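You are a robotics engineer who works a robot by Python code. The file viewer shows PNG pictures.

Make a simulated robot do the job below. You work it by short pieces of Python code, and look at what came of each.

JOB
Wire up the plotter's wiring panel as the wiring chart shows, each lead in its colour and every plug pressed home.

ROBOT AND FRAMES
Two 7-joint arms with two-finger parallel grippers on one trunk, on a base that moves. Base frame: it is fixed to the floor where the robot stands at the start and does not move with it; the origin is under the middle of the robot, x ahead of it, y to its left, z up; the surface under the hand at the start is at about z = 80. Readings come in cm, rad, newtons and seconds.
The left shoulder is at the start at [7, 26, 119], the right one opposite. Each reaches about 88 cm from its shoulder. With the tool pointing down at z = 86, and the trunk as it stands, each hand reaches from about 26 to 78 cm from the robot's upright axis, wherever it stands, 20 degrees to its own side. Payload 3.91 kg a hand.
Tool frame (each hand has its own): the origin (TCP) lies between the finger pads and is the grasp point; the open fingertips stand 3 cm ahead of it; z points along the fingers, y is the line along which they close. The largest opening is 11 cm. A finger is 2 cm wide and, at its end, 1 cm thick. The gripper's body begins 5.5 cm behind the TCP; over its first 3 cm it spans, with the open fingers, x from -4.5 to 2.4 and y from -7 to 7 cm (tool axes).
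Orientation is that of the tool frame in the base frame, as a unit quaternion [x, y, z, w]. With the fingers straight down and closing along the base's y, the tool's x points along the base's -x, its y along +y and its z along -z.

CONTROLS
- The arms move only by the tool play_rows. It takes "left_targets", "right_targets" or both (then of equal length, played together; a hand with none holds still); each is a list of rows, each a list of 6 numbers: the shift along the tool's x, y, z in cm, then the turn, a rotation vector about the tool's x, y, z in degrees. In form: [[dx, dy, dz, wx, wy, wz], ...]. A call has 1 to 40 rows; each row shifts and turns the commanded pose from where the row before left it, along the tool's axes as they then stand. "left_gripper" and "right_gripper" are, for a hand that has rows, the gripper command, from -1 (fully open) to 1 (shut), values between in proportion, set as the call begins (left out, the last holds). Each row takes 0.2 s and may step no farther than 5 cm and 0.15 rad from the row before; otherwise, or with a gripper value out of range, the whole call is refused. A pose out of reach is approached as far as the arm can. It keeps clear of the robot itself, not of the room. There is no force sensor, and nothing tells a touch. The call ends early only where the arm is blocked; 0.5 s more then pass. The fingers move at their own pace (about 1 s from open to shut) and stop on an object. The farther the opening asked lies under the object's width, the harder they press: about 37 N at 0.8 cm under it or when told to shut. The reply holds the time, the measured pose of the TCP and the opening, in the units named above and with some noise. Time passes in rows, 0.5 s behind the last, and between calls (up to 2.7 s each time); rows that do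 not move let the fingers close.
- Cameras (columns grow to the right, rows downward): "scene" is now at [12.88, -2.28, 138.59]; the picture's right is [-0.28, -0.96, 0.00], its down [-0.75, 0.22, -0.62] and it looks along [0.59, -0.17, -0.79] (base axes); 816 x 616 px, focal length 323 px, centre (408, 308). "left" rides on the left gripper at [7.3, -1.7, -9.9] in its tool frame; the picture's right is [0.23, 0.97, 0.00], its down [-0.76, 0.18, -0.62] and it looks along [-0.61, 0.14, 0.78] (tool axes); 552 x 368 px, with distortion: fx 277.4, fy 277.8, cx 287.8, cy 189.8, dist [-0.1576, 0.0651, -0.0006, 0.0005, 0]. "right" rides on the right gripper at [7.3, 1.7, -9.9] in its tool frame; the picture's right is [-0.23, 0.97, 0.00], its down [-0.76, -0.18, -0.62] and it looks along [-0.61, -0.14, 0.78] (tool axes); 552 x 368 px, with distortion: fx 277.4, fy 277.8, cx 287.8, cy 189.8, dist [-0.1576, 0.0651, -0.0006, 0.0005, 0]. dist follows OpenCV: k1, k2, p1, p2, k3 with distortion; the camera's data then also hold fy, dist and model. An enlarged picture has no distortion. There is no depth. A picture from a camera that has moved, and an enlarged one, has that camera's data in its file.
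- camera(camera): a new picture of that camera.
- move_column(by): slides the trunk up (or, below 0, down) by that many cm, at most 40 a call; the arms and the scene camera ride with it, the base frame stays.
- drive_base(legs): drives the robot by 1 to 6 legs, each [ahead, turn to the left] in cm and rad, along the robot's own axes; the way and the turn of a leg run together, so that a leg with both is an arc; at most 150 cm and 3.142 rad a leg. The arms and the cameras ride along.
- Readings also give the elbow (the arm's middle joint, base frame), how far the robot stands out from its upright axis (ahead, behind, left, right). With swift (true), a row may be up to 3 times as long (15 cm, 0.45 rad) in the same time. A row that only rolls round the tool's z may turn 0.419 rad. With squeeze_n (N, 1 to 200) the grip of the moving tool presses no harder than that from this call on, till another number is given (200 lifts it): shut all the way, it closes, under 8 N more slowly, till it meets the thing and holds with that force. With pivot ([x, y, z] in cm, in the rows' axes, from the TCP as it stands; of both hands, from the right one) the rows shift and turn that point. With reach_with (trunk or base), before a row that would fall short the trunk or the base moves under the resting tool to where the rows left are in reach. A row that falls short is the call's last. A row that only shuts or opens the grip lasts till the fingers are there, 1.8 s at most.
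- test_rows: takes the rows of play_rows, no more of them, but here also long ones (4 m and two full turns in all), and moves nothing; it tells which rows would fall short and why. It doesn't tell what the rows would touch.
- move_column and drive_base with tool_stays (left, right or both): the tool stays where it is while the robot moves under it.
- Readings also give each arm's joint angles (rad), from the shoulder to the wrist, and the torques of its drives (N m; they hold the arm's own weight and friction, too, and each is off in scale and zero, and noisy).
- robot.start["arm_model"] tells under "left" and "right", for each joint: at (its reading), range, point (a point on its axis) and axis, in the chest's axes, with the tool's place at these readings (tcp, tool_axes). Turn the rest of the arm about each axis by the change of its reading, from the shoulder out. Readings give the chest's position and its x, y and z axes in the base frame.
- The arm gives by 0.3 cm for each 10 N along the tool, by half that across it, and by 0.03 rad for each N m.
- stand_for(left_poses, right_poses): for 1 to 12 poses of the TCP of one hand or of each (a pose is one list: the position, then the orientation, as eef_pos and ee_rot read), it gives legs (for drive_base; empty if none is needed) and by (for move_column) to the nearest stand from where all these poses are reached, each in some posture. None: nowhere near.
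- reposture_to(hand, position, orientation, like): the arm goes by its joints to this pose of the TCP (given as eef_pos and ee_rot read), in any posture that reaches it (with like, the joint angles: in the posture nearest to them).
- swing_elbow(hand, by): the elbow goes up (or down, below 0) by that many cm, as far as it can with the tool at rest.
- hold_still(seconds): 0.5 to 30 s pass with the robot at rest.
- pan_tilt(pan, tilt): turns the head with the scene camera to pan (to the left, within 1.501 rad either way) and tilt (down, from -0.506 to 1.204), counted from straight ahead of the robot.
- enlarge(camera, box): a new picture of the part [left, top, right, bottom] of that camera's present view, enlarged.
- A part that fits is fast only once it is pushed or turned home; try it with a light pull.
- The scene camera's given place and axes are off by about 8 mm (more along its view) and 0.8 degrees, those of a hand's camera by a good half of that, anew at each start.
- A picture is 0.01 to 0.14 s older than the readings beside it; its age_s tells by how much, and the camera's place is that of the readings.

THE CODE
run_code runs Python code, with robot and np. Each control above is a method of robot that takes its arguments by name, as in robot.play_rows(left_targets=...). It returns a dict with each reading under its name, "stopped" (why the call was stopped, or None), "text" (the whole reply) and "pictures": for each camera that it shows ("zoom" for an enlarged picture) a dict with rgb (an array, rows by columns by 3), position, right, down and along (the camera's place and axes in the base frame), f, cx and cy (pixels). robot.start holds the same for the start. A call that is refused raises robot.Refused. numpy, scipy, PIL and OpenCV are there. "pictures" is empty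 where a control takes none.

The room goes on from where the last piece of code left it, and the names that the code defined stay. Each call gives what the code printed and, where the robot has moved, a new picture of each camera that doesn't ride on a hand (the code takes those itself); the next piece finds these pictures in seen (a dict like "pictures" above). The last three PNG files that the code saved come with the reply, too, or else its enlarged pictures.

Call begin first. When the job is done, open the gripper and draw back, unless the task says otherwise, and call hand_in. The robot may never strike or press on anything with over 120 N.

Request:
begin()

```text
The code runs in /workdir/runs/start0.
time: 0.0
left_eef_pos: [57.1, 20.06, 110.3]
left_ee_rot: [0.0, 1.0, 0.0, 0.001]
left_finger_gap: 11.0
left_joint angles: [2.11, 0.353, -1.939, 1.473, -1.459, 0.515, 2.627]
left_joint torques: [15.79, 0.52, 5.01, -2.69, -0.04, 0.09, -0.03]
left_elbow: [38.59, 36.6, 136.87]
right_eef_pos: [34.61, -17.45, 116.96]
right_ee_rot: [0.0, 1.0, 0.0, 0.0]
right_finger_gap: 11.0
right_joint angles: [2.335, 0.527, -1.536, 2.332, -1.37, 0.761, -2.813]
right_joint torques: [15.62, -0.76, 4.52, -4.66, -0.05, 0.11, -0.24]
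right_elbow: [31.65, -42.5, 142.59]
trunk travel left (down, up): [-70.0, 24.0]
robot x, y, heading: [-0.08, 0.21, 0.0]
stands out: [62.3, 28.4, 44.2, 48.7]
chest position: [0.04, 0.06, 119.07]
chest axes: [[1.0, 0.0, -0.0002], [0.0, 1.0, 0.0], [0.0002, 0.0, 1.0]]
head pan, tilt: [-0.283, 0.904]
at 0 s; pictures: scene
```

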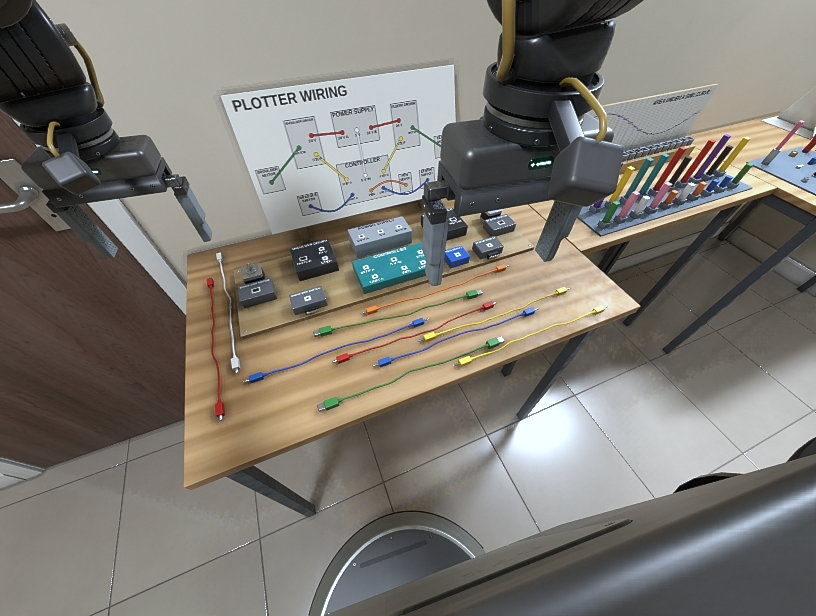

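```python
print(robot.start.keys())
print(robot.start['arm_model'])
r=robot.enlarge(camera='scene',box=[215,55,465,240])
from PIL import Image
Image.fromarray(r['pictures']['zoom']['rgb']).save('a.png')
print(r['text']); print({k:v for k,v in r['pictures']['zoom'].items() if k!='rgb'})
r=robot.enlarge(camera='scene',box=[220,190,540,350])
Image.fromarray(r['pictures']['zoom']['rgb']).save('b.png')
r=robot.camera(camera='left')
Image.fromarray(r['pictures']['left']['rgb']).save('c.png')
print({k:v for k,v in r['pictures']['left'].items() if k!='rgb'})
```

```text
dict_keys(['stopped', 'text', 'time', 'left_eef_pos', 'left_ee_rot', 'left_finger_gap', 'left_joint angles', 'left_joint torques', 'left_elbow', 'right_eef_pos', 'right_ee_rot', 'right_finger_gap', 'right_joint angles', 'right_joint torques', 'right_elbow', 'trunk travel left (down, up)', 'robot x, y, heading', 'stands out', 'chest position', 'chest axes', 'head pan, tilt', 'pictures', 'arm_model'])
{'left': {'at': [2.10923, 0.35221, -1.93854, 1.47358, -1.45997, 0.51557, 2.62672], 'range': [[-1.15192, 2.96706], [-0.40143, 2.56563], [-2.56563, 2.56563], [0.03491, 2.51327], [-1.46608, 1.46608], [-2.00713, 2.00713], [-3.00197, 3.00197]], 'point': [[6.98, 18.78, 0.01], [6.98, 26.02, 0.01], [16.13, 29.93, 5.47], [38.9, 36.35, 17.78], [53.7, 18.23, 17.08], [57.03, 20.11, 10.34], [57.03, 20.11, 4.84]], 'axis': [[0.0, -1.0, 0.0], [-0.513, 0.0, 0.8584], [-0.8057, -0.3449, -0.4815], [0.3722, 0.3375, -0.8646], [-0.7572, -0.4283, -0.4931], [-0.4923, 0.8704, -0.0001], [-0.0001, 0.0001, 1.0]], 'slides': [False, False, False, False, False, False, False], 'tcp': [57.03, 20.11, -8.66], 'tool_axes': [[-1.0, 0.0001, -0.0001], [0.0001, 1.0, -0.0001], [0.0001, -0.0001, -1.0]]}, 'right': {'at': [2.33508, 0.52761, -1.53572, 2.33263, -1.37043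, 0.76044, -2.81417], 'range': [[-1.15192, 2.96706], [-0.40143, 2.56563], [-2.56563, 2.56563], [0.03491, 2.51327], [-1.46608, 1.46608], [-2.00713, 2.00713], [-3.00197, 3.00197]], 'point': [[6.98, -18.78, 0.01], [6.98, -26.01, 0.01], [14.06, -31.73, 6.8], [31.63, -42.38, 23.8], [29.45, -19.1, 22.63], [34.52, -17.37, 17.03], [34.53, -17.36, 11.53]], 'axis': [[0.0, -1.0, 0.0], [0.6922, 0.0, -0.7217], [0.6236, -0.5034, 0.5981], [-0.7045, -0.0303, 0.709], [0.6851, 0.2317, 0.6906], [-0.3217, 0.9468, 0.0015], [0.0014, 0.002, -1.0]], 'slides': [False, False, False, False, False, False, False], 'tcp': [34.55, -17.33, -1.97], 'tool_axes': [[-1.0, -0.0002, -0.0014], [-0.0002, 1.0, 0.002], [0.0014, 0.002, -1.0]]}}
3.26 times; it has an f, cx and cy of its own
{'position': array([ 12.88,  -2.28, 138.59]), 'right': array([-0.2788, -0.9603,  0.    ]), 'down': array([-0.7547,  0.2191, -0.6184]), 'along': array([ 0.5938, -0.1725, -0.7859]), 'f': 1054.6, 'cx': 630.0, 'cy': 831.9, 'age_s': 0.049}
{'position': array([ 49.78,  18.45, 120.21]), 'right': array([-2.278e-01,  9.737e-01,  3.000e-04]), 'down': array([0.7615, 0.1781, 0.6231]), 'along': array([ 0.6067,  0.1422, -0.7821]), 'f': 277.4, 'cx': 287.8, 'cy': 189.8, 'fy': 277.8, 'dist': array([-0.1576,  0.0651, -0.0006,  0.0005,  0.    ]), 'model': 'radial', 'age_s': 0.049}
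at 0 s; pictures: a.png, b.png, c.png
```

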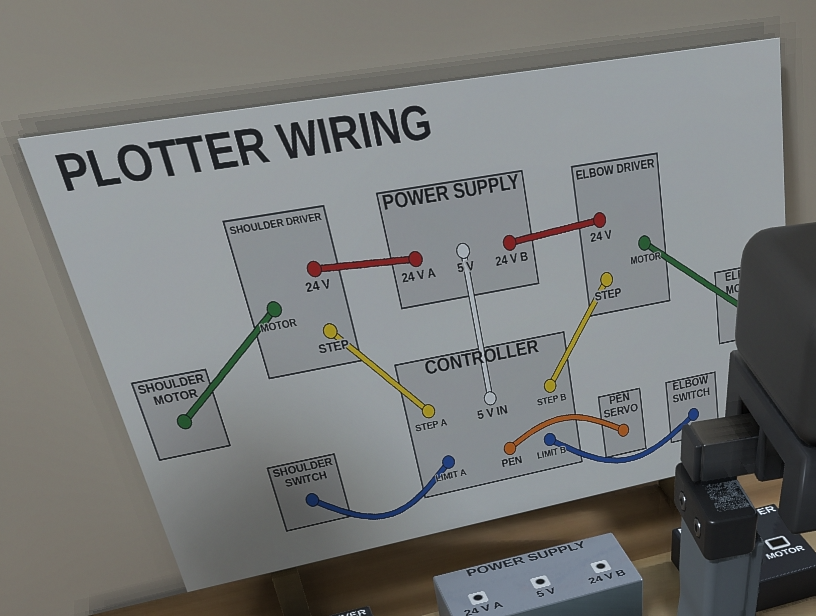

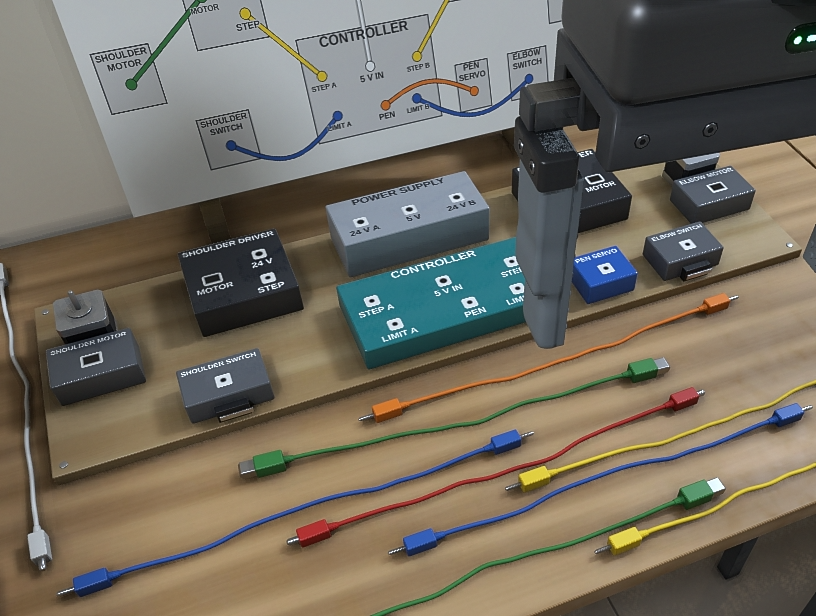

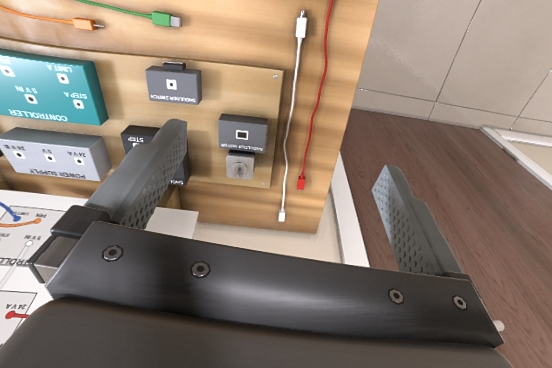

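```python
import time, cv2
from scipy.spatial.transform import Rotation as Rot
def zoom(cam,box,name=None):
    p=robot.enlarge(camera=cam,box=[int(b) for b in box])['pictures']['zoom']
    if name: Image.fromarray(p['rgb']).save(name)
    return p
def cam(c,name=None):
    p=robot.camera(camera=c)['pictures'][c]
    if name: Image.fromarray(p['rgb']).save(name)
    return p
def ray(p,u,v):
    if 'dist' in p and p.get('dist') is not None:
        K=np.array([[p['f'],0,p['cx']],[0,p.get('fy',p['f']),p['cy']],[0,0,1]])
        x,y=cv2.undistortPointsIter(np.array([[[u,v]]],float),K,np.array(p['dist'],float),None,None,(cv2.TERM_CRITERIA_COUNT|cv2.TERM_CRITERIA_EPS,50,1e-9))[0,0]
    else:
        x=(u-p['cx'])/p['f']; y=(v-p['cy'])/p.get('fy',p['f'])
    d=p['along']+x*p['right']+y*p['down']
    return np.array(p['position'],float), d/np.linalg.norm(d)
def onz(p,u,v,z):
    o,d=ray(p,u,v); return o+d*(z-o[2])/d[2]
def proj(p,X):
    X=np.atleast_2d(np.array(X,float))-p['position']
    c=np.stack([X@p['right'],X@p['down'],X@p['along']],1)
    x=c[:,0]/c[:,2]; y=c[:,1]/c[:,2]
    if p.get('dist') is not None:
        k1,k2,p1,p2,k3=p['dist']; r2=x*x+y*y
        s=1+k1*r2+k2*r2**2+k3*r2**3
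        x,y=x*s+2*p1*x*y+p2*(r2+2*x*x), y*s+p1*(r2+2*y*y)+2*p2*x*y
    return np.stack([p['cx']+p['f']*x,p['cy']+p.get('fy',p['f'])*y],1)
def tri(rays):
    A=np.zeros((3,3));b=np.zeros(3)
    for o,d in rays:
        M=np.eye(3)-np.outer(d,d);A+=M;b+=M@o
    X=np.linalg.solve(A,b)
    return X,[float(np.linalg.norm(np.cross(X-o,d))) for o,d in rays]
S0=robot.start['pictures']['scene']
for n,uv in dict(tl=(187,251),bl=(184,488),br=(640,308),g1=(328,404),g1b=(493,343),b1=(254,377),r1=(220,409),r1b=(211,284),w=(236,364),wb=(220,258),y=(601,310),y2=(561,292),pl=(241,337),pr=(532,246)).items():
    print(n,onz(S0,*uv,80).round(1))
zoom('scene',[300,310,400,385],'a.png')
zoom('scene',[230,235,345,320],'b.png')
zoom('scene',[450,280,550,355],'c.png')
```

```text
tl [92.3 36.3 80. ]
bl [31.9 29.6 80. ]
br [ 42.2 -66.5  80. ]
g1 [39.4  5.6 80. ]
g1b [ 43.  -29.9  80. ]
b1 [49.  18.9 80. ]
r1 [44.  24.9 80. ]
r1b [77.8 29.1 80. ]
w [53.  22.4 80. ]
wb [87.  27.6 80. ]
y [ 44.2 -57.5  80. ]
y2 [ 51.6 -51.8  80. ]
pl [59.5 21.6 80. ]
pr [ 68.3 -53.5  80. ]
at 0 s; pictures: a.png, b.png, c.png
```

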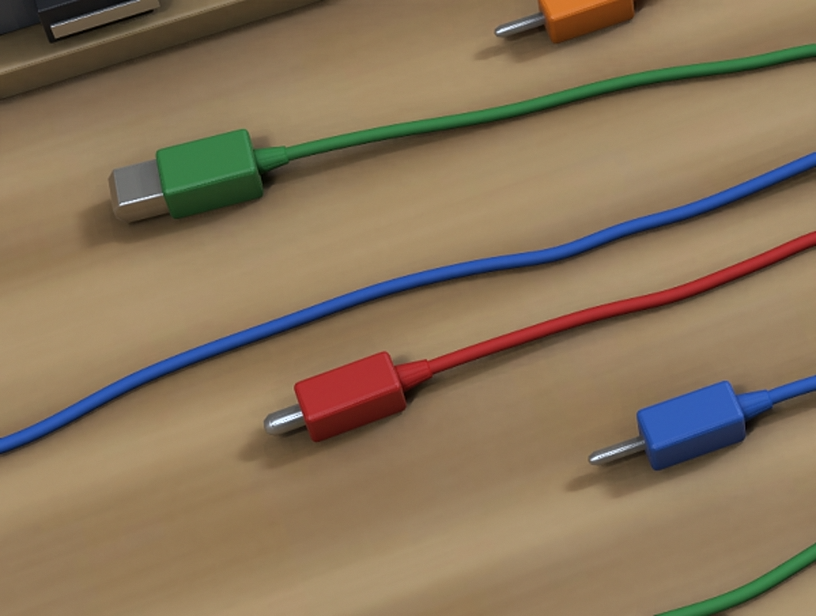

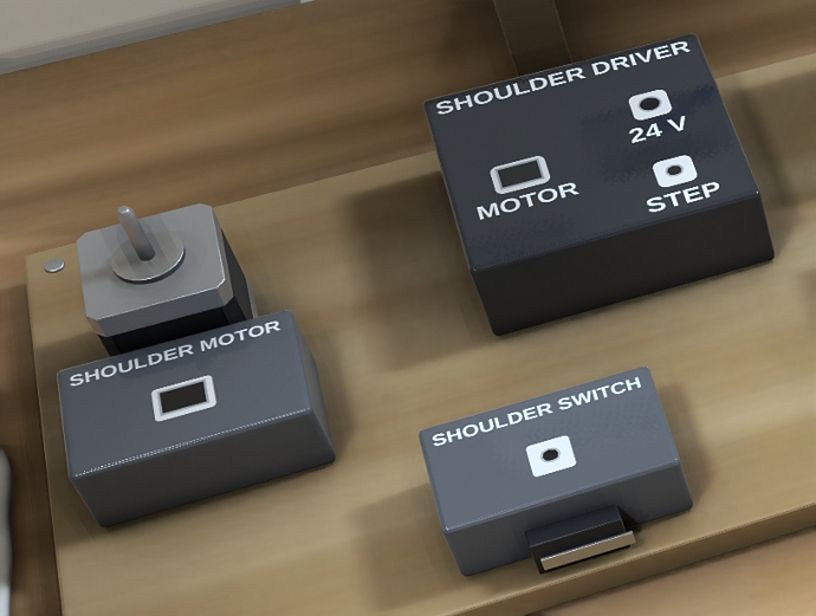

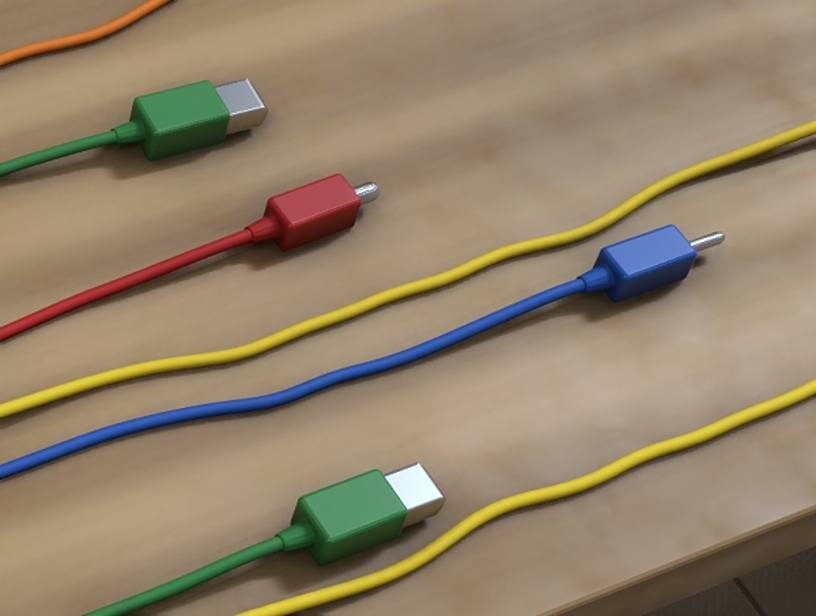

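```python
np.set_printoptions(suppress=True,linewidth=160,precision=3)
for i in range(5):
    r=robot.hold_still(seconds=0.5)
    print(r['time'],r['left_eef_pos'],r['left_ee_rot'],r['right_eef_pos'],r['right_ee_rot'],r['chest position'],r['robot x, y, heading'],r['left_joint angles'])
for i in range(4):
    r2=robot.camera(camera='right'); p=r2['pictures']['right']; print(p['position'],p['along'],p['right'])
print(r2.keys())
Image.fromarray(p['rgb']).save('a.png')
AM=robot.start['arm_model']
def fk(h,q,full=False):
    m=AM[h]; R=np.eye(3); t=np.zeros(3); pts=[];axs=[]
    for i in range(7):
        a=np.array(m['axis'][i]);a=a/np.linalg.norm(a);p=np.array(m['point'][i])
        pts.append(R@p+t);axs.append(R@a)
        Ri=Rot.from_rotvec(a*(q[i]-m['at'][i])).as_matrix()
        t=R@(p-Ri@p)+t;R=R@Ri
    P=R@np.array(m['tcp'])+t; Q=R@np.array(m['tool_axes']).T
    return (P,Q,np.array(pts),np.array(axs)) if full else (P,Q)
for h in ['left','right']:
    print(fk(h,r[h+'_joint angles'],True))
import os; print(os.cpu_count())
```

```text
0.5 [57.1, 20.07, 110.31] [0.0, 1.0, 0.0, 0.001] [34.61, -17.45, 116.96] [0.0, 1.0, 0.0, 0.0] [0.04, 0.06, 119.07] [-0.08, 0.21, 0.0] [2.11, 0.353, -1.939, 1.473, -1.459, 0.515, 2.627]
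1.0 [57.1, 20.07, 110.3] [0.0, 1.0, 0.0, 0.001] [34.61, -17.45, 116.96] [0.0, 1.0, 0.0, 0.0] [0.04, 0.06, 119.07] [-0.08, 0.21, 0.0] [2.11, 0.353, -1.939, 1.473, -1.459, 0.515, 2.627]
1.5 [57.1, 20.06, 110.3] [0.0, 1.0, 0.0, 0.001] [34.61, -17.45, 116.96] [0.0, 1.0, 0.0, 0.0] [0.04, 0.06, 119.07] [-0.08, 0.21, 0.0] [2.11, 0.353, -1.939, 1.473, -1.459, 0.515, 2.627]
2.0 [57.1, 20.06, 110.3] [0.0, 1.0, 0.0, 0.001] [34.61, -17.45, 116.96] [0.0, 1.0, 0.0, 0.0] [0.04, 0.06, 119.07] [-0.08, 0.21, 0.0] [2.11, 0.353, -1.939, 1.473, -1.459, 0.515, 2.627]
2.5 [57.1, 20.06, 110.3] [0.0, 1.0, 0.0, 0.001] [34.61, -17.45, 116.96] [0.0, 1.0, 0.0, 0.0] [0.04, 0.06, 119.07] [-0.08, 0.21, 0.0] [2.11, 0.353, -1.939, 1.473, -1.459, 0.515, 2.627]
[ 27.2  -15.64 126.81] [ 0.608 -0.14  -0.781] [0.228 0.974 0.003]
[ 27.2  -15.64 126.81] [ 0.608 -0.14  -0.781] [0.228 0.974 0.003]
[ 27.2  -15.64 126.81] [ 0.608 -0.14  -0.781] [0.228 0.974 0.003]
[ 27.2  -15.64 126.81] [ 0.608 -0.14  -0.781] [0.228 0.974 0.003]
dict_keys(['stopped', 'text', 'taken', 'pictures'])
(array([57.075, 20.143, -8.622]), array([[-1.   , -0.001,  0.002],
       [-0.001,  1.   , -0.001],
       [-0.002, -0.001, -1.   ]]), array([[ 6.98 , 18.78 ,  0.01 ],
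       [ 6.98 , 26.02 ,  0.01 ],
       [16.123, 29.938,  5.475],
       [38.88 , 36.379, 17.799],
       [53.706, 18.28 , 17.116],
       [57.042, 20.156, 10.378],
       [57.052, 20.152,  4.878]]), array([[ 0.   , -1.   ,  0.   ],
       [-0.514,  0.   ,  0.858],
       [-0.805, -0.346, -0.482],
       [ 0.372,  0.338, -0.864],
       [-0.756, -0.429, -0.494],
       [-0.493,  0.87 , -0.002],
       [-0.002,  0.001,  1.   ]]))
(array([ 34.545, -17.308,  -1.97 ]), array([[-1.   ,  0.001,  0.001],
       [ 0.001,  1.   ,  0.002],
       [-0.001,  0.002, -1.   ]]), array([[  6.98 , -18.78 ,   0.01 ],
       [  6.98 , -26.01 ,   0.01 ],
       [ 14.063, -31.724,   6.802],
       [ 31.64 , -42.359,  23.804],
       [ 29.463, -19.079,  22.631],
       [ 34.531, -17.347,  17.03 ],
       [ 34.537, -17.338,  11.53 ]]), array([[ 0.   , -1.   ,  0.   ],
       [ 0.692,  0.   , -0.722],
       [ 0.624, -0.503,  0.598],
       [-0.704, -0.03 ,  0.709],
       [ 0.685,  0.232,  0.69 ],
       [-0.322,  0.947,  0.002],
       [ 0.001,  0.002, -1.   ]]))
2
at 3 s; pictures: scene, a.png
```

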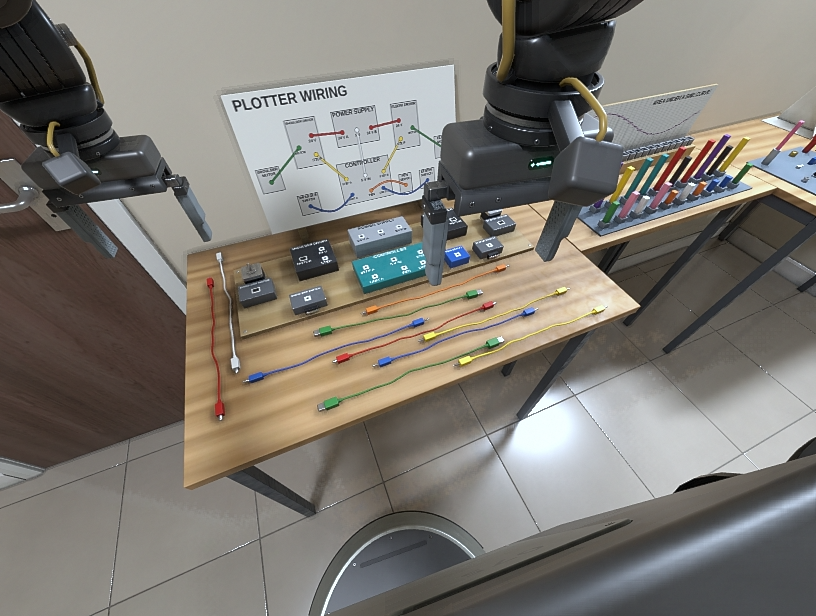

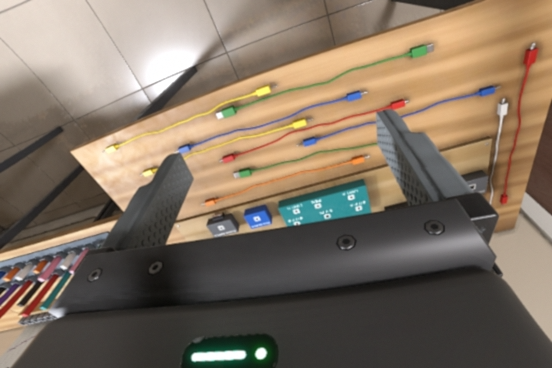

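```python
ST={}
def upd(r):
    for k,v in r.items():
        if k not in('pictures','text'): ST[k]=v
    ST['text']=r.get('text')
    if r.get('stopped'): print('STOPPED:',r['stopped'])
    return r
upd(robot.hold_still(seconds=0.5))
def pose(h):
    return np.array(ST[h+'_eef_pos'],float),Rot.from_quat(ST[h+'_ee_rot']).as_matrix()
def path_rows(P0,R0,poses):
    rows=[]
    for P,R in poses:
        rows.append(list(R0.T@(P-P0))+list(np.degrees(Rot.from_matrix(R0.T@R).as_rotvec())))
        P0,R0=P,R
    return [[float(x) for x in r] for r in rows]
def interp(P0,R0,P1,R1,step=2.5,astep=0.1,n=None,ease=True):
    rv=Rot.from_matrix(R0.T@R1).as_rotvec()
    if n is None:
        n=int(np.ceil(max(np.linalg.norm(P1-P0)/step,np.linalg.norm(rv)/astep,1e-6)))
        if ease and n>2: n+=2
    w=np.ones(n)
    if ease and n>4: w[0]=w[-1]=0.33;w[1]=w[-2]=0.67
    s=np.cumsum(w)/w.sum()
    return [(P0+(P1-P0)*t,R0@Rot.from_rotvec(rv*t).as_matrix()) for t in s]
def play(h,rows,grip=None,**kw):
    r=None
    for i in range(0,len(rows),40):
        a={h+'_targets':rows[i:i+40]}
        if grip is not None: a[h+'_gripper']=float(grip)
        r=upd(robot.play_rows(**a,**kw))
        if r.get('stopped'): break
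    return r
def move(h,P,R=None,step=2.5,astep=0.1,grip=None,quiet=False,**kw):
    P0,R0=pose(h); P=np.array(P,float); R=R0 if R is None else R
    r=play(h,path_rows(P0,R0,interp(P0,R0,P,R,step,astep)),grip,**kw)
    P1,R1=pose(h)
    if not quiet: print(h,'at',P1,'err',(P1-P).round(2),'rot err',np.degrees(Rot.from_matrix(R1@R.T).as_rotvec()).round(2),'q',np.round(ST[h+'_joint angles'],2))
    return r
def Rz(d): return Rot.from_euler('z',d,degrees=True).as_matrix()
def Ry(d): return Rot.from_euler('y',d,degrees=True).as_matrix()
def Rx(d): return Rot.from_euler('x',d,degrees=True).as_matrix()
RD=np.diag([-1.,1,-1])
def ori(yaw,tilt):
    # fingers down, tilted by tilt toward heading yaw; camera trails (negative tilt: camera on top)
    return Rz(yaw)@Ry(-tilt)@RD
r=move('right',[45,-52,112],ori(20,0))
print(r['text']); print(r['pictures'].keys())
t=time.time();p=cam('right','a.png');print(time.time()-t)
t=time.time();zoom('scene',[215,55,475,250],'b.png');print(time.time()-t)
zoom('scene',[340,190,540,300],'c.png')
```

```text
right at [ 35.69 -21.67 116.31] err [-9.31 30.33  4.31] rot err [  0.13  -0.09 -17.48] q [ 2.31  0.64 -1.56  2.34 -1.46  0.74 -3.01]
time: 4.3
left_eef_pos: [56.95, 20.23, 110.35]
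left_ee_rot: [0.0, 1.0, 0.0, 0.001]
left_finger_gap: 11.0
left_joint angles: [2.108, 0.351, -1.939, 1.473, -1.461, 0.517, 2.627]
left_joint torques: [15.79, 0.59, 4.8, -2.46, 0.05, 0.04, 0.02]
left_elbow: [38.91, 36.36, 136.82]
right_eef_pos: [35.69, -21.67, 116.31]
right_ee_rot: [-0.022, 1.0, 0.001, 0.001]
right_finger_gap: 11.0
right_joint angles: [2.314, 0.644, -1.562, 2.34, -1.459, 0.742, -3.014]
right_joint torques: [15.74, -2.42, 4.41, -4.36, -0.1, 0.09, -0.18]
right_elbow: [30.66, -46.27, 140.62]
right hand out of reach, approached as far as the arm can: row 4 (row 4: joint 5, 7 at its end (1 is at the shoulder); short by 2.5 cm and 0.035 rad)
right joints allow a turn about the tool's z of: [5.934, 0.0]
trunk travel left (down, up): [-70.0, 24.0]
robot x, y, heading: [-0.08, 0.21, 0.0]
stands out: [62.2, 28.4, 44.3, 52.5]
chest position: [-0.22, 0.13, 118.92]
chest axes: [[1.0, 0.0, 0.0006], [0.0, 1.0, -0.0008], [-0.0006, 0.0008, 1.0]]
head pan, tilt: [-0.283, 0.904]
dict_keys([])
1.0927813053131104
1.3793091773986816
at 4 s; pictures: scene, a.png, b.png, c.png
```

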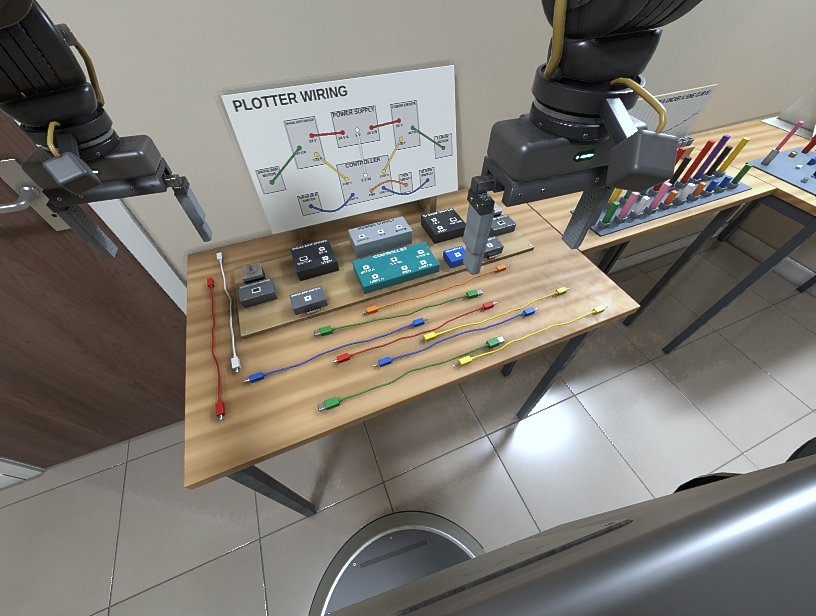

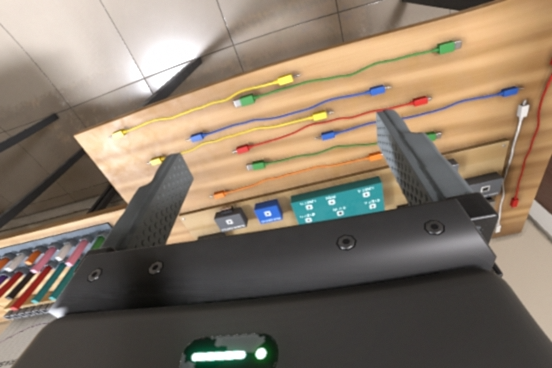

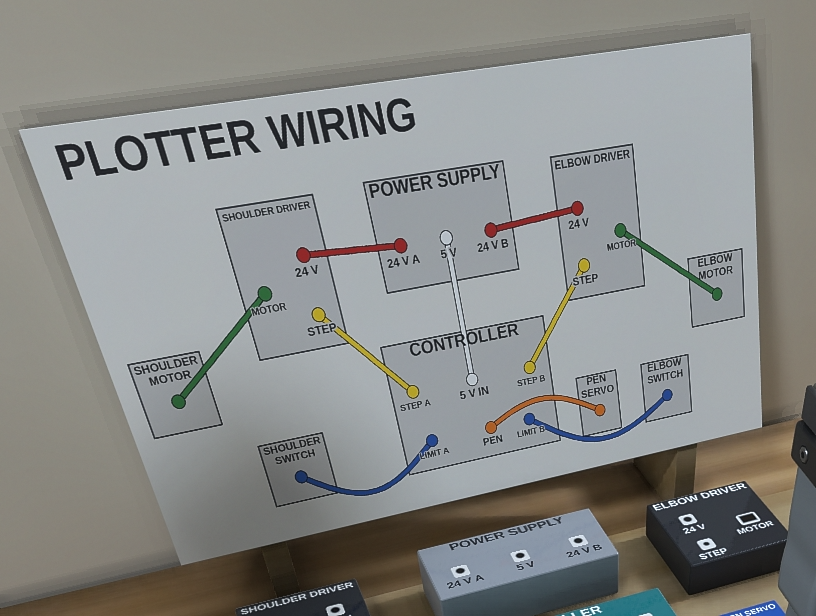

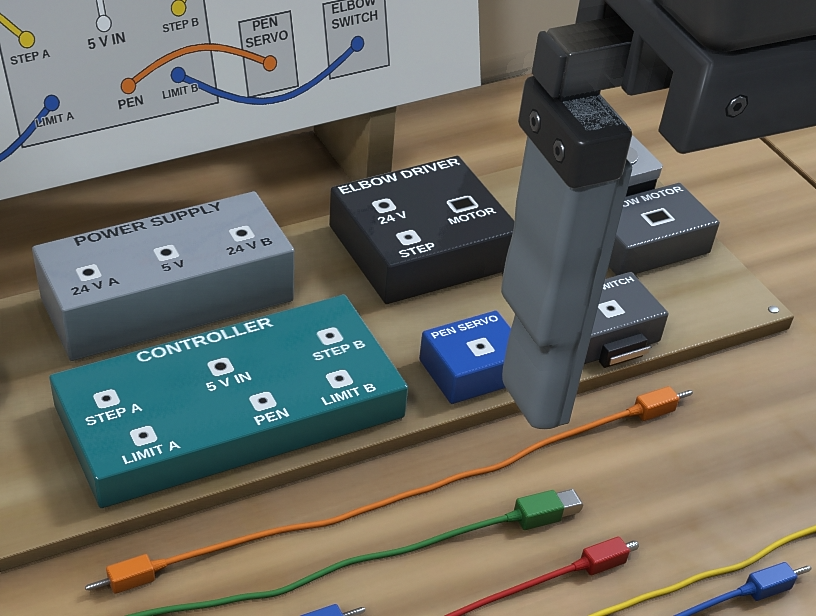

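```python
from scipy.optimize import least_squares
class Arm:
    def __init__(s,h):
        m=AM[h]; s.h=h
        s.a=np.array(m['axis']); s.a/=np.linalg.norm(s.a,axis=1)[:,None]
        s.p=np.array(m['point']); s.at=np.array(m['at']); s.rg=np.array(m['range'])
        s.K=[np.array([[0,-a[2],a[1]],[a[2],0,-a[0]],[-a[1],a[0],0]]) for a in s.a]; s.K2=[k@k for k in s.K]
        s.tcp=np.array(m['tcp']); s.ta=np.array(m['tool_axes']).T
    def fk(s,q):
        R=np.eye(3);t=np.zeros(3);pts=np.zeros((7,3));ax=np.zeros((7,3));d=q-s.at;sn=np.sin(d);cs=1-np.cos(d);I=np.eye(3)
        for i in range(7):
            pts[i]=R@s.p[i]+t;ax[i]=R@s.a[i]
            R=R@(I+sn[i]*s.K[i]+cs[i]*s.K2[i]); t=pts[i]-R@s.p[i]
        return R@s.tcp+t,R@s.ta,pts,ax
    def ik(s,P,R,q0,it=60,center=True):
        q=np.array(q0,float);lo,hi=s.rg[:,0],s.rg[:,1];mid=(lo+hi)/2
        for k in range(it):
            p,r,pts,ax=s.fk(q)
            e=np.r_[(P-p)/30,cv2.Rodrigues(R@r.T)[0].ravel()]
            J=np.vstack([np.cross(ax,p-pts).T/30,ax.T])
            w=np.ones(7)
            for rep in range(2):
                Jw=J*w
                Ji=Jw.T@np.linalg.inv(Jw@Jw.T+1e-4*np.eye(6))
                dq=Ji@e
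                if center and k<it-8:
                    g=np.exp(-(q-lo)/0.25)-np.exp(-(hi-q)/0.25)
                    dq+=0.3*(np.eye(7)-Ji@Jw)@(g*w)
                dq*=w
                bad=((q<=lo+1e-6)&(dq<0))|((q>=hi-1e-6)&(dq>0))
                if not bad.any(): break
                w[bad]=0
            n=np.abs(dq).max()
            if n>0.4: dq*=0.4/n
            q=np.clip(q+dq,lo,hi)
            if n<1e-4: break
        p,r,pts,ax=s.fk(q)
        err=np.linalg.norm(P-p)+30*np.linalg.norm(cv2.Rodrigues(R@r.T)[0])
        return q,err,float(np.minimum(q-lo,hi-q).min()),pts
ARM={h:Arm(h) for h in['left','right']}
rng=np.random.default_rng(0)
def chest():
    return np.array(ST['chest position']),np.array(ST['chest axes']).T
def iks(h,P,R,C=None,n=8,seeds=()):
    Cp,CR=chest() if C is None else C
    A=ARM[h];Pc=CR.T@(np.array(P,float)-Cp);Rc=CR.T@R;out=[]
    for i in range(n+len(seeds)):
        q0=np.array(seeds[i]) if i<len(seeds) else A.rg[:,0]+(A.rg[:,1]-A.rg[:,0])*rng.uniform(0.15,0.85,7)
        q,e,m,pts=A.ik(Pc,Rc,q0)
        if e<0.1 and not any(np.abs(q-o[1]).max()<0.3 for o in out): out.append((m,q,pts@CR.T+Cp))
    return sorted(out,key=lambda o:-o[0])
t=time.time()
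for h,P in [('left',[65,0,88]),('right',[68,-30,88])]:
    for yaw in [-90,-60,-30,0,30,60,90]:
        o=iks(h,P,ori(yaw,35))
        print(h,'ins',yaw,[(round(m,2),q.round(1).tolist(),pts[3].round().tolist()) for m,q,pts in o[:2]])
for h,P in [('left',[48,5,82]),('right',[50,-35,82])]:
    for psi in [-135,-90,-45,0,45,90,135,180]:
        o=iks(h,P,ori(psi+180,-50))
        print(h,'pick',psi,[(round(m,2),q.round(1).tolist(),pts[3].round().tolist()) for m,q,pts in o[:2]])
print(time.time()-t)
```

```text
left ins -90 [(0.53, [1.5, 0.1, -1.9, 1.0, -0.7, 0.5, 1.1], [45.0, 28.0, 117.0])]
left ins -60 []
left ins -30 [(0.57, [1.5, 0.2, -1.7, 1.4, -0.9, -0.4, 2.1], [44.0, 30.0, 114.0]), (0.19, [0.7, -0.2, -0.2, 1.4, -0.9, -1.5, 0.7], [32.0, 18.0, 92.0])]
left ins 0 [(0.29, [0.7, -0.1, -0.8, 1.4, 0.3, -1.6, 0.5], [33.0, 20.0, 92.0]), (0.19, [1.4, 0.0, -1.5, 1.2, -1.3, -0.7, 2.7], [44.0, 23.0, 112.0])]
left ins 30 [(0.24, [0.9, -0.2, -0.8, 1.2, -0.4, -1.8, 1.6], [37.0, 18.0, 97.0]), (0.24, [0.9, -0.1, -1.0, 1.2, 0.5, -1.8, 1.0], [37.0, 18.0, 97.0])]
left ins 60 [(0.11, [1.0, -0.3, -0.9, 0.8, 0.1, -1.9, 1.7], [38.0, 13.0, 102.0]), (0.09, [1.0, -0.3, -0.8, 0.8, -0.4, -1.9, 2.1], [38.0, 13.0, 102.0])]
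left ins 90 []
right ins -90 [(0.04, [1.5, -0.4, 1.8, 0.7, 1.1, 0.7, -0.5], [43.0, -15.0, 116.0]), (0.02, [1.0, 0.2, -0.7, 1.0, 0.1, -2.0, 1.7], [39.0, -30.0, 100.0])]
right ins -60 [(0.16, [0.8, 0.3, -0.6, 1.3, -0.1, -1.8, 1.4], [36.0, -34.0, 96.0]), (0.0, [1.0, -0.4, 0.5, 1.0, 1.5, -0.5, -0.7], [38.0, -12.0, 103.0])]
right ins -30 [(0.36, [0.7, 0.3, -0.4, 1.5, 0.1, -1.6, 0.7], [32.0, -34.0, 91.0]), (0.36, [0.7, 0.3, -0.5, 1.5, 0.4, -1.6, 0.5], [32.0, -34.0, 92.0])]
right ins 0 [(0.41, [1.3, 0.7, -1.3, 1.5, -1.1, -0.6, 2.1], [37.0, -48.0, 111.0]), (0.41, [0.6, 0.0, 0.2, 1.6, -0.6, -1.6, 0.3], [31.0, -27.0, 89.0])]
right ins 30 [(0.67, [1.4, 0.8, -1.6, 1.4, -0.8, -0.2, 1.6], [35.0, -50.0, 114.0]), (0.51, [1.2, 0.8, -1.3, 1.4, -1.0, -0.2, 1.5], [35.0, -50.0, 110.0])]
right ins 60 [(0.6, [1.4, 0.7, -1.6, 1.1, -0.9, 0.3, 1.0], [37.0, -48.0, 115.0]), (0.19, [1.7, 0.1, 2.4, 1.0, 1.3, -0.0, 2.6], [44.0, -30.0, 121.0])]
right ins 90 [(0.4, [1.6, 0.4, -2.2, 0.7, -0.8, 1.0, 0.6], [42.0, -40.0, 117.0])]
left pick -135 [(0.39, [1.5, 0.2, -2.2, 1.3, -0.5, 0.9, -2.6], [44.0, 33.0, 114.0])]
left pick -90 [(0.75, [1.3, 0.6, -1.8, 1.8, -0.5, 0.1, -2.1], [38.0, 45.0, 108.0]), (0.74, [1.0, 0.6, -1.4, 1.7, -0.7, 0.0, -2.2], [35.0, 45.0, 103.0])]
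left pick -45 [(0.46, [0.5, 0.5, -0.9, 2.0, -0.7, -0.9, -2.0], [25.0, 42.0, 90.0]), (0.46, [0.7, 0.6, -1.2, 2.1, -0.5, -0.9, -1.9], [30.0, 45.0, 95.0])]
left pick 0 [(0.31, [0.7, 0.3, -1.4, 2.0, -0.5, -1.7, -1.3], [32.0, 35.0, 92.0]), (0.06, [0.0, -0.3, -0.7, 2.0, 1.3, -0.8, 2.2], [10.0, 12.0, 84.0])]
left pick 45 []
left pick 90 []
left pick 135 []
left pick 180 []
right pick -135 [(0.03, [1.6, -0.4, 2.4, 1.3, 0.4, 1.1, 2.7], [43.0, -14.0, 117.0])]
right pick -90 [(0.0, [1.6, 0.1, -2.5, 1.5, -1.5, -0.0, 1.5], [45.0, -27.0, 118.0])]
right pick -45 [(0.06, [0.2, -0.3, 0.1, 2.0, 1.3, -0.7, 2.2], [18.0, -13.0, 85.0])]
right pick 0 [(0.38, [0.1, 0.9, -0.4, 2.1, -0.4, -1.0, -1.9], [12.0, -55.0, 95.0]), (0.37, [0.9, 1.1, -1.7, 2.1, 0.1, -1.0, -1.6], [21.0, -59.0, 108.0])]
right pick 45 [(0.64, [0.3, 1.1, -0.5, 1.9, -0.7, -0.1, -2.1], [14.0, -59.0, 102.0]), (0.62, [0.7, 1.2, -1.2, 1.9, -0.4, -0.1, -2.0], [17.0, -61.0, 108.0])]
right pick 90 [(0.43, [1.3, 1.0, -1.9, 1.4, -0.6, 0.7, -2.6], [28.0, -57.0, 113.0])]
right pick 135 [(0.03, [1.2, 0.6, -2.4, 0.5, 1.4, 1.9, -1.3], [37.0, -44.0, 105.0])]
right pick 180 []
8.394033432006836
at 4 s; pictures: none, as the robot has not moved
```

```python
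SUV=dict(SM=(256,290),SS=(307.5,298),SD_M=(303,258.5),SD_24=(321.5,249),SD_ST=(325,258.5),P_A=(361.5,236.5),P_5=(380.5,232),P_B=(399,227.5),
 C_SA=(366,267.5),C_5=(394,259.7),C_SB=(421,252),C_LA=(375,276.5),C_PEN=(404.3,268),C_LB=(423.3,262.7),ED_24=(434,220),ED_ST=(440,228),ED_M=(453.3,219.7),PS=(457.5,254.8),ES=(489.5,245.5),EM=(501,223))
SK={k:onz(S0,*uv,84) for k,uv in SUV.items()}
for k,v in SK.items(): print(k,v.round(1))
PUV=dict(o=((371,311),(501,268)),g1=((325,330),(473,294)),b1=((255,377),(418,322)),r1=((343,358),(488,306)),y1=((430,337),(561,291)),b2=((384,362),(529,312)),g2=((330,403),(492,343)),y2=((464,361),(600,310)),w=((236,364),(220,258)),r2=((220,409),(211,284)))
PL={k:[onz(S0,*uv,80.7) for uv in v] for k,v in PUV.items()}
for k,v in PL.items(): print(k,v[0].round(1),v[1].round(1),np.linalg.norm(v[0]-v[1]).round(1))
SEED={'ins':[[1.4,0.5,-1.6,1.4,-0.8,-0.2,1.6],[1.5,0.1,-1.9,1.0,-0.7,0.5,1.1]],'pick':[[1.3,0.6,-1.8,1.8,-0.5,0.1,-2.1]]}
def best(h,P,R,C,kind):
    o=iks(h,P,R,C,n=0,seeds=SEED[kind]); o=[x for x in o if x[2][3][2]>95]
    return o[0][0] if o else -1
for bx,bz in [(4,119),(4,109),(12,119),(12,109)]:
    C=(np.array([bx,-22+bx*0.107,bz]),Rz(6))
    print('base',bx,bz)
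    for h in['left','right']:
        for yaw in ([6,-10,-30,-60] if h=='left' else [6,22,42,72]):
            print(' ',h,yaw,' '.join('%s %.1f'%(k,best(h,SK[k]+[0,0,3],ori(yaw,35),C,'ins')) for k in ['SM','SD_M','SS','SD_24','P_A','C_LA','P_5','P_B','C_LB','ED_24','ES','ED_M','EM']).replace('-1.0','---'))
    print('  pick L',[round(best('left',v[1]+[0,0,1.5],ori(-84+180,-55),C,'pick'),1) for k,v in list(PL.items())[:8]])
    print('  pick R',[round(best('right',v[0]+[0,0,1.5],ori(96+180,-55),C,'pick'),1) for k,v in list(PL.items())[:8]])
```

```text
SM [68.6 17.1 84. ]
SS [63.   6.2 84. ]
SD_M [76.1  6.1 84. ]
SD_24 [78.3  1.3 84. ]
SD_ST [74.6  0.9 84. ]
P_A [80.2 -9.2 84. ]
P_5 [ 80.6 -14.4  84. ]
P_B [ 81.1 -19.6  84. ]
C_SA [68.7 -8.1 84. ]
C_5 [ 69.5 -15.2  84. ]
C_SB [ 70.3 -22.3  84. ]
C_LA [65.2 -9.5 84. ]
C_PEN [ 66.  -16.8  84. ]
C_LB [ 66.5 -21.7  84. ]
ED_24 [ 81.6 -29.6  84. ]
ED_ST [ 77.8 -30.   84. ]
ED_M [ 80.2 -34.8  84. ]
PS [ 66.8 -30.7  84. ]
ES [ 67.7 -39.7  84. ]
EM [ 75.3 -46.7  84. ]
o [58.1 -6.7 80.7] [ 62.4 -41.1  80.7] 34.7
g1 [55.8  3.9 80.7] [ 56.4 -30.9  80.7] 34.8
b1 [48.5 18.5 80.7] [ 52.2 -16.   80.7] 34.7
r1 [47.9  1.3 80.7] [ 52.1 -32.7  80.7] 34.3
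y1 [ 47.8 -17.3  80.7] [ 51.4 -51.4  80.7] 34.3
b2 [44.7 -6.5 80.7] [ 47.9 -40.9  80.7] 34.6
g2 [39.2  5.1 80.7] [ 42.7 -29.3  80.7] 34.6
y2 [ 40.4 -22.   80.7] [ 43.9 -56.7  80.7] 34.8
w [52.5 22.1 80.7] [86.1 27.3 80.7] 34.0
r2 [43.6 24.6 80.7] [77.  28.8 80.7] 33.6
base 4 119
  left 6 SM 0.6 SD_M 0.5 SS 0.4 SD_24 0.5 P_A 0.3 C_LA 0.2 P_5 0.2 P_B --- C_LB 0.1 ED_24 --- ES --- ED_M --- EM ---
  left -10 SM 0.7 SD_M 0.6 SS 0.6 SD_24 0.6 P_A 0.4 C_LA 0.4 P_5 0.2 P_B 0.1 C_LB 0.3 ED_24 --- ES --- ED_M --- EM ---
  left -30 SM 0.7 SD_M 0.7 SS 0.7 SD_24 0.7 P_A 0.4 C_LA 0.6 P_5 0.3 P_B 0.1 C_LB 0.5 ED_24 --- ES --- ED_M --- EM ---
  left -60 SM 0.7 SD_M 0.6 SS 0.7 SD_24 0.5 P_A 0.2 C_LA 0.7 P_5 --- P_B --- C_LB 0.5 ED_24 --- ES --- ED_M --- EM ---
  right 6 SM --- SD_M --- SS --- SD_24 --- P_A 0.1 C_LA 0.1 P_5 0.3 P_B 0.4 C_LB 0.2 ED_24 0.5 ES 0.4 ED_M 0.5 EM 0.6
  right 22 SM --- SD_M --- SS --- SD_24 --- P_A 0.1 C_LA 0.3 P_5 0.3 P_B 0.5 C_LB 0.4 ED_24 0.6 ES 0.6 ED_M 0.6 EM 0.7
  right 42 SM --- SD_M --- SS 0.0 SD_24 --- P_A 0.1 C_LA 0.5 P_5 0.3 P_B 0.5 C_LB 0.6 ED_24 0.7 ES 0.7 ED_M 0.7 EM 0.7
  right 72 SM --- SD_M --- SS 0.1 SD_24 --- P_A --- C_LA 0.5 P_5 --- P_B 0.3 C_LB 0.7 ED_24 0.5 ES 0.7 ED_M 0.6 EM 0.7
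  pick L [0.1, 0.5, 0.8, 0.5, 0.0, 0.4, 0.6, -1]
  pick R [0.6, 0.3, -1, 0.5, 0.7, 0.7, 0.4, 0.4]
base 4 109
  left 6 SM 0.5 SD_M 0.4 SS 0.1 SD_24 0.4 P_A 0.3 C_LA 0.0 P_5 0.2 P_B 0.1 C_LB 0.0 ED_24 --- ES --- ED_M --- EM ---
  left -10 SM 0.6 SD_M 0.5 SS 0.5 SD_24 0.5 P_A 0.4 C_LA 0.3 P_5 0.3 P_B 0.0 C_LB 0.3 ED_24 --- ES --- ED_M --- EM ---
  left -30 SM 0.6 SD_M 0.6 SS 0.6 SD_24 0.6 P_A 0.5 C_LA 0.6 P_5 0.3 P_B 0.1 C_LB 0.5 ED_24 --- ES --- ED_M --- EM ---
  left -60 SM 0.6 SD_M 0.6 SS 0.6 SD_24 0.5 P_A 0.4 C_LA 0.7 P_5 0.2 P_B --- C_LB 0.5 ED_24 --- ES --- ED_M --- EM ---
  right 6 SM --- SD_M --- SS --- SD_24 --- P_A 0.1 C_LA 0.0 P_5 0.2 P_B 0.3 C_LB 0.0 ED_24 0.4 ES 0.2 ED_M 0.4 EM 0.5
  right 22 SM --- SD_M --- SS --- SD_24 --- P_A 0.1 C_LA 0.3 P_5 0.3 P_B 0.5 C_LB 0.3 ED_24 0.5 ES 0.5 ED_M 0.5 EM 0.6
  right 42 SM --- SD_M --- SS 0.0 SD_24 --- P_A 0.2 C_LA 0.5 P_5 0.4 P_B 0.5 C_LB 0.6 ED_24 0.6 ES 0.6 ED_M 0.6 EM 0.6
  right 72 SM --- SD_M --- SS 0.1 SD_24 --- P_A --- C_LA 0.6 P_5 0.3 P_B 0.4 C_LB 0.7 ED_24 0.5 ES 0.6 ED_M 0.6 EM 0.6
  pick L [0.2, 0.6, 0.6, 0.6, 0.1, 0.4, 0.5, -1]
  pick R [0.7, 0.4, 0.0, 0.5, 0.5, 0.6, 0.4, 0.2]
base 12 119
  left 6 SM 0.5 SD_M 0.4 SS 0.0 SD_24 0.4 P_A 0.3 C_LA --- P_5 0.3 P_B 0.2 C_LB --- ED_24 --- ES --- ED_M --- EM ---
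  left -10 SM 0.6 SD_M 0.6 SS 0.4 SD_24 0.6 P_A 0.5 C_LA 0.1 P_5 0.5 P_B 0.3 C_LB 0.1 ED_24 0.0 ES --- ED_M --- EM ---
  left -30 SM 0.7 SD_M 0.7 SS 0.5 SD_24 0.7 P_A 0.6 C_LA 0.6 P_5 0.5 P_B 0.4 C_LB 0.5 ED_24 0.1 ES 0.0 ED_M --- EM ---
  left -60 SM 0.7 SD_M 0.7 SS 0.6 SD_24 0.7 P_A 0.6 C_LA 0.7 P_5 0.5 P_B 0.4 C_LB 0.6 ED_24 0.0 ES 0.1 ED_M --- EM ---
  right 6 SM --- SD_M --- SS --- SD_24 --- P_A 0.3 C_LA --- P_5 0.3 P_B 0.3 C_LB --- ED_24 0.4 ES 0.1 ED_M 0.4 EM 0.5
  right 22 SM --- SD_M --- SS 0.0 SD_24 0.1 P_A 0.4 C_LA 0.1 P_5 0.5 P_B 0.5 C_LB 0.1 ED_24 0.6 ES 0.4 ED_M 0.6 EM 0.7
  right 42 SM --- SD_M --- SS 0.1 SD_24 0.1 P_A 0.4 C_LA 0.5 P_5 0.6 P_B 0.7 C_LB 0.6 ED_24 0.7 ES 0.5 ED_M 0.7 EM 0.7
  right 72 SM --- SD_M --- SS 0.2 SD_24 0.1 P_A 0.4 C_LA 0.6 P_5 0.6 P_B 0.7 C_LB 0.7 ED_24 0.7 ES 0.7 ED_M 0.7 EM 0.7
  pick L [0.3, 0.6, 0.5, 0.6, 0.1, 0.4, 0.5, -1]
  pick R [0.7, 0.4, 0.0, 0.5, 0.4, 0.5, -1, 0.2]
base 12 109
  left 6 SM 0.4 SD_M 0.3 SS --- SD_24 0.3 P_A 0.2 C_LA --- P_5 0.2 P_B 0.2 C_LB --- ED_24 --- ES --- ED_M --- EM ---
  left -10 SM 0.5 SD_M 0.5 SS 0.3 SD_24 0.5 P_A 0.4 C_LA --- P_5 0.4 P_B 0.3 C_LB --- ED_24 0.0 ES --- ED_M --- EM ---
  left -30 SM 0.6 SD_M 0.6 SS 0.4 SD_24 0.6 P_A 0.6 C_LA 0.5 P_5 0.5 P_B 0.4 C_LB 0.4 ED_24 0.1 ES --- ED_M --- EM ---
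  left -60 SM 0.6 SD_M 0.6 SS 0.5 SD_24 0.7 P_A 0.7 C_LA 0.6 P_5 0.6 P_B 0.4 C_LB 0.6 ED_24 0.1 ES 0.1 ED_M --- EM ---
  right 6 SM --- SD_M --- SS --- SD_24 --- P_A 0.2 C_LA --- P_5 0.2 P_B 0.2 C_LB --- ED_24 0.3 ES --- ED_M 0.3 EM 0.4
  right 22 SM --- SD_M --- SS --- SD_24 0.0 P_A 0.4 C_LA --- P_5 0.4 P_B 0.4 C_LB 0.0 ED_24 0.5 ES 0.3 ED_M 0.5 EM 0.5
  right 42 SM --- SD_M 0.0 SS 0.1 SD_24 0.1 P_A 0.4 C_LA 0.4 P_5 0.6 P_B 0.6 C_LB 0.5 ED_24 0.6 ES 0.4 ED_M 0.6 EM 0.6
  right 72 SM --- SD_M 0.0 SS 0.2 SD_24 0.2 P_A 0.5 C_LA 0.6 P_5 0.6 P_B 0.7 C_LB 0.6 ED_24 0.7 ES 0.6 ED_M 0.6 EM 0.6
  pick L [0.3, 0.6, 0.4, 0.6, 0.1, 0.3, 0.3, -1]
  pick R [0.7, 0.5, 0.1, 0.5, 0.2, 0.3, -1, -1]
at 4 s; pictures: none, as the robot has not moved
```

```python
r=upd(robot.drive_base(legs=[[0,-1.207],[22.5,0],[0,1.314]]))
print(r['text'])
r=upd(robot.pan_tilt(pan=0,tilt=0.85))
cam('left','a.png');cam('right','b.png')
```

```text
time: 12.5
left_eef_pos: [62.63, 4.01, 110.21]
left_ee_rot: [-0.05, 0.999, 0.0, 0.0]
left_finger_gap: 11.0
left_joint angles: [2.107, 0.351, -1.936, 1.473, -1.463, 0.515, 2.627]
left_joint torques: [15.79, 0.22, 4.9, -3.05, -0.17, 0.08, -0.06]
left_elbow: [42.63, 18.26, 136.78]
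right_eef_pos: [45.38, -39.87, 116.2]
right_ee_rot: [-0.072, 0.997, 0.002, 0.0]
right_finger_gap: 11.0
right_joint angles: [2.311, 0.644, -1.562, 2.339, -1.461, 0.74, -3.018]
right_joint torques: [15.6, -1.88, 4.83, -4.33, 0.04, 0.11, -0.21]
right_elbow: [42.69, -64.8, 140.85]
trunk travel left (down, up): [-70.0, 24.0]
robot x, y, heading: [7.84, -21.84, 0.099]
stands out: [62.3, 28.4, 44.1, 52.8]
chest position: [7.59, -21.54, 118.86]
chest axes: [[0.9952, 0.0977, -0.0002], [-0.0977, 0.9952, 0.0006], [0.0002, -0.0006, 1.0]]
head pan, tilt: [-0.283, 0.904]
at 14 s; pictures: scene, a.png, b.png
```

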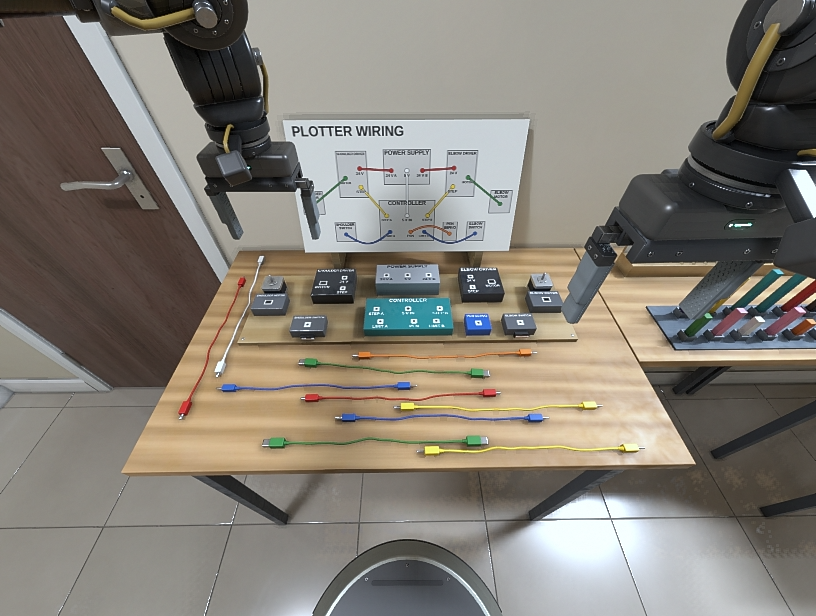

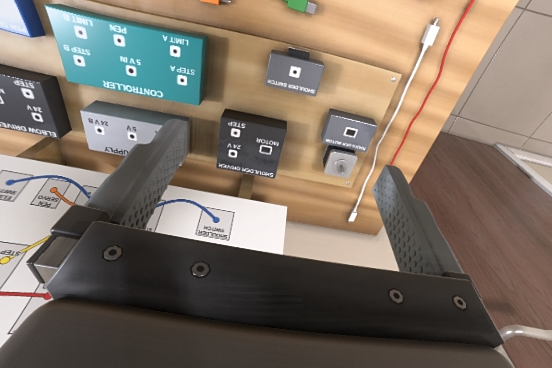

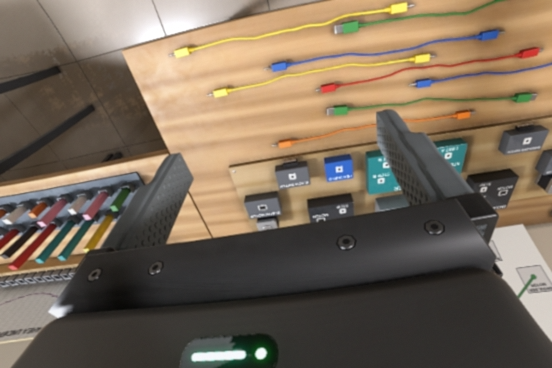

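```python
def cR(p):
    R=np.stack([p['right'],p['down'],p['along']],1); U,_,V=np.linalg.svd(R); return U@V
MNT={}
for h in ['left','right']:
    p=cam(h); P,R=pose(h); MNT[h]=(R.T@(p['position']-P),R.T@cR(p)); print(MNT[h])
BASEP={c:{k:v for k,v in cam(c).items() if k!='rgb'} for c in['left','right','scene']}
def nomcam(c):
    p=dict(BASEP[c])
    if c!='scene':
        P,R=pose(c); p['position']=P+R@MNT[c][0]; M=R@MNT[c][1]; p['right'],p['down'],p['along']=M.T
    return p
SC=cam('scene')
p=zoom('scene',[245,250,375,348],'a.png')
p=zoom('scene',[345,250,475,348],'b.png')
p=zoom('left',[160,20,330,133],'c.png')
print({k:v for k,v in p.items() if k!='rgb'},p['rgb'].shape)
```

```text
(array([ 7.596, -1.68 , -9.89 ]), array([[ 0.224, -0.764, -0.606],
       [ 0.975,  0.175,  0.139],
       [ 0.   , -0.622,  0.783]]))
(array([ 7.281,  1.724, -9.915]), array([[-0.227, -0.762, -0.607],
       [ 0.974, -0.178, -0.141],
       [-0.   , -0.623,  0.782]]))
{'position': array([ 55.25,   1.61, 120.1 ]), 'right': array([-0.32 ,  0.948, -0.   ]), 'down': array([0.742, 0.251, 0.622]), 'along': array([ 0.589,  0.199, -0.783]), 'f': 817.2, 'cx': 414.2, 'cy': 540.9, 'age_s': 0.035} (372, 552, 3)
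at 14 s; pictures: a.png, b.png, c.png
```

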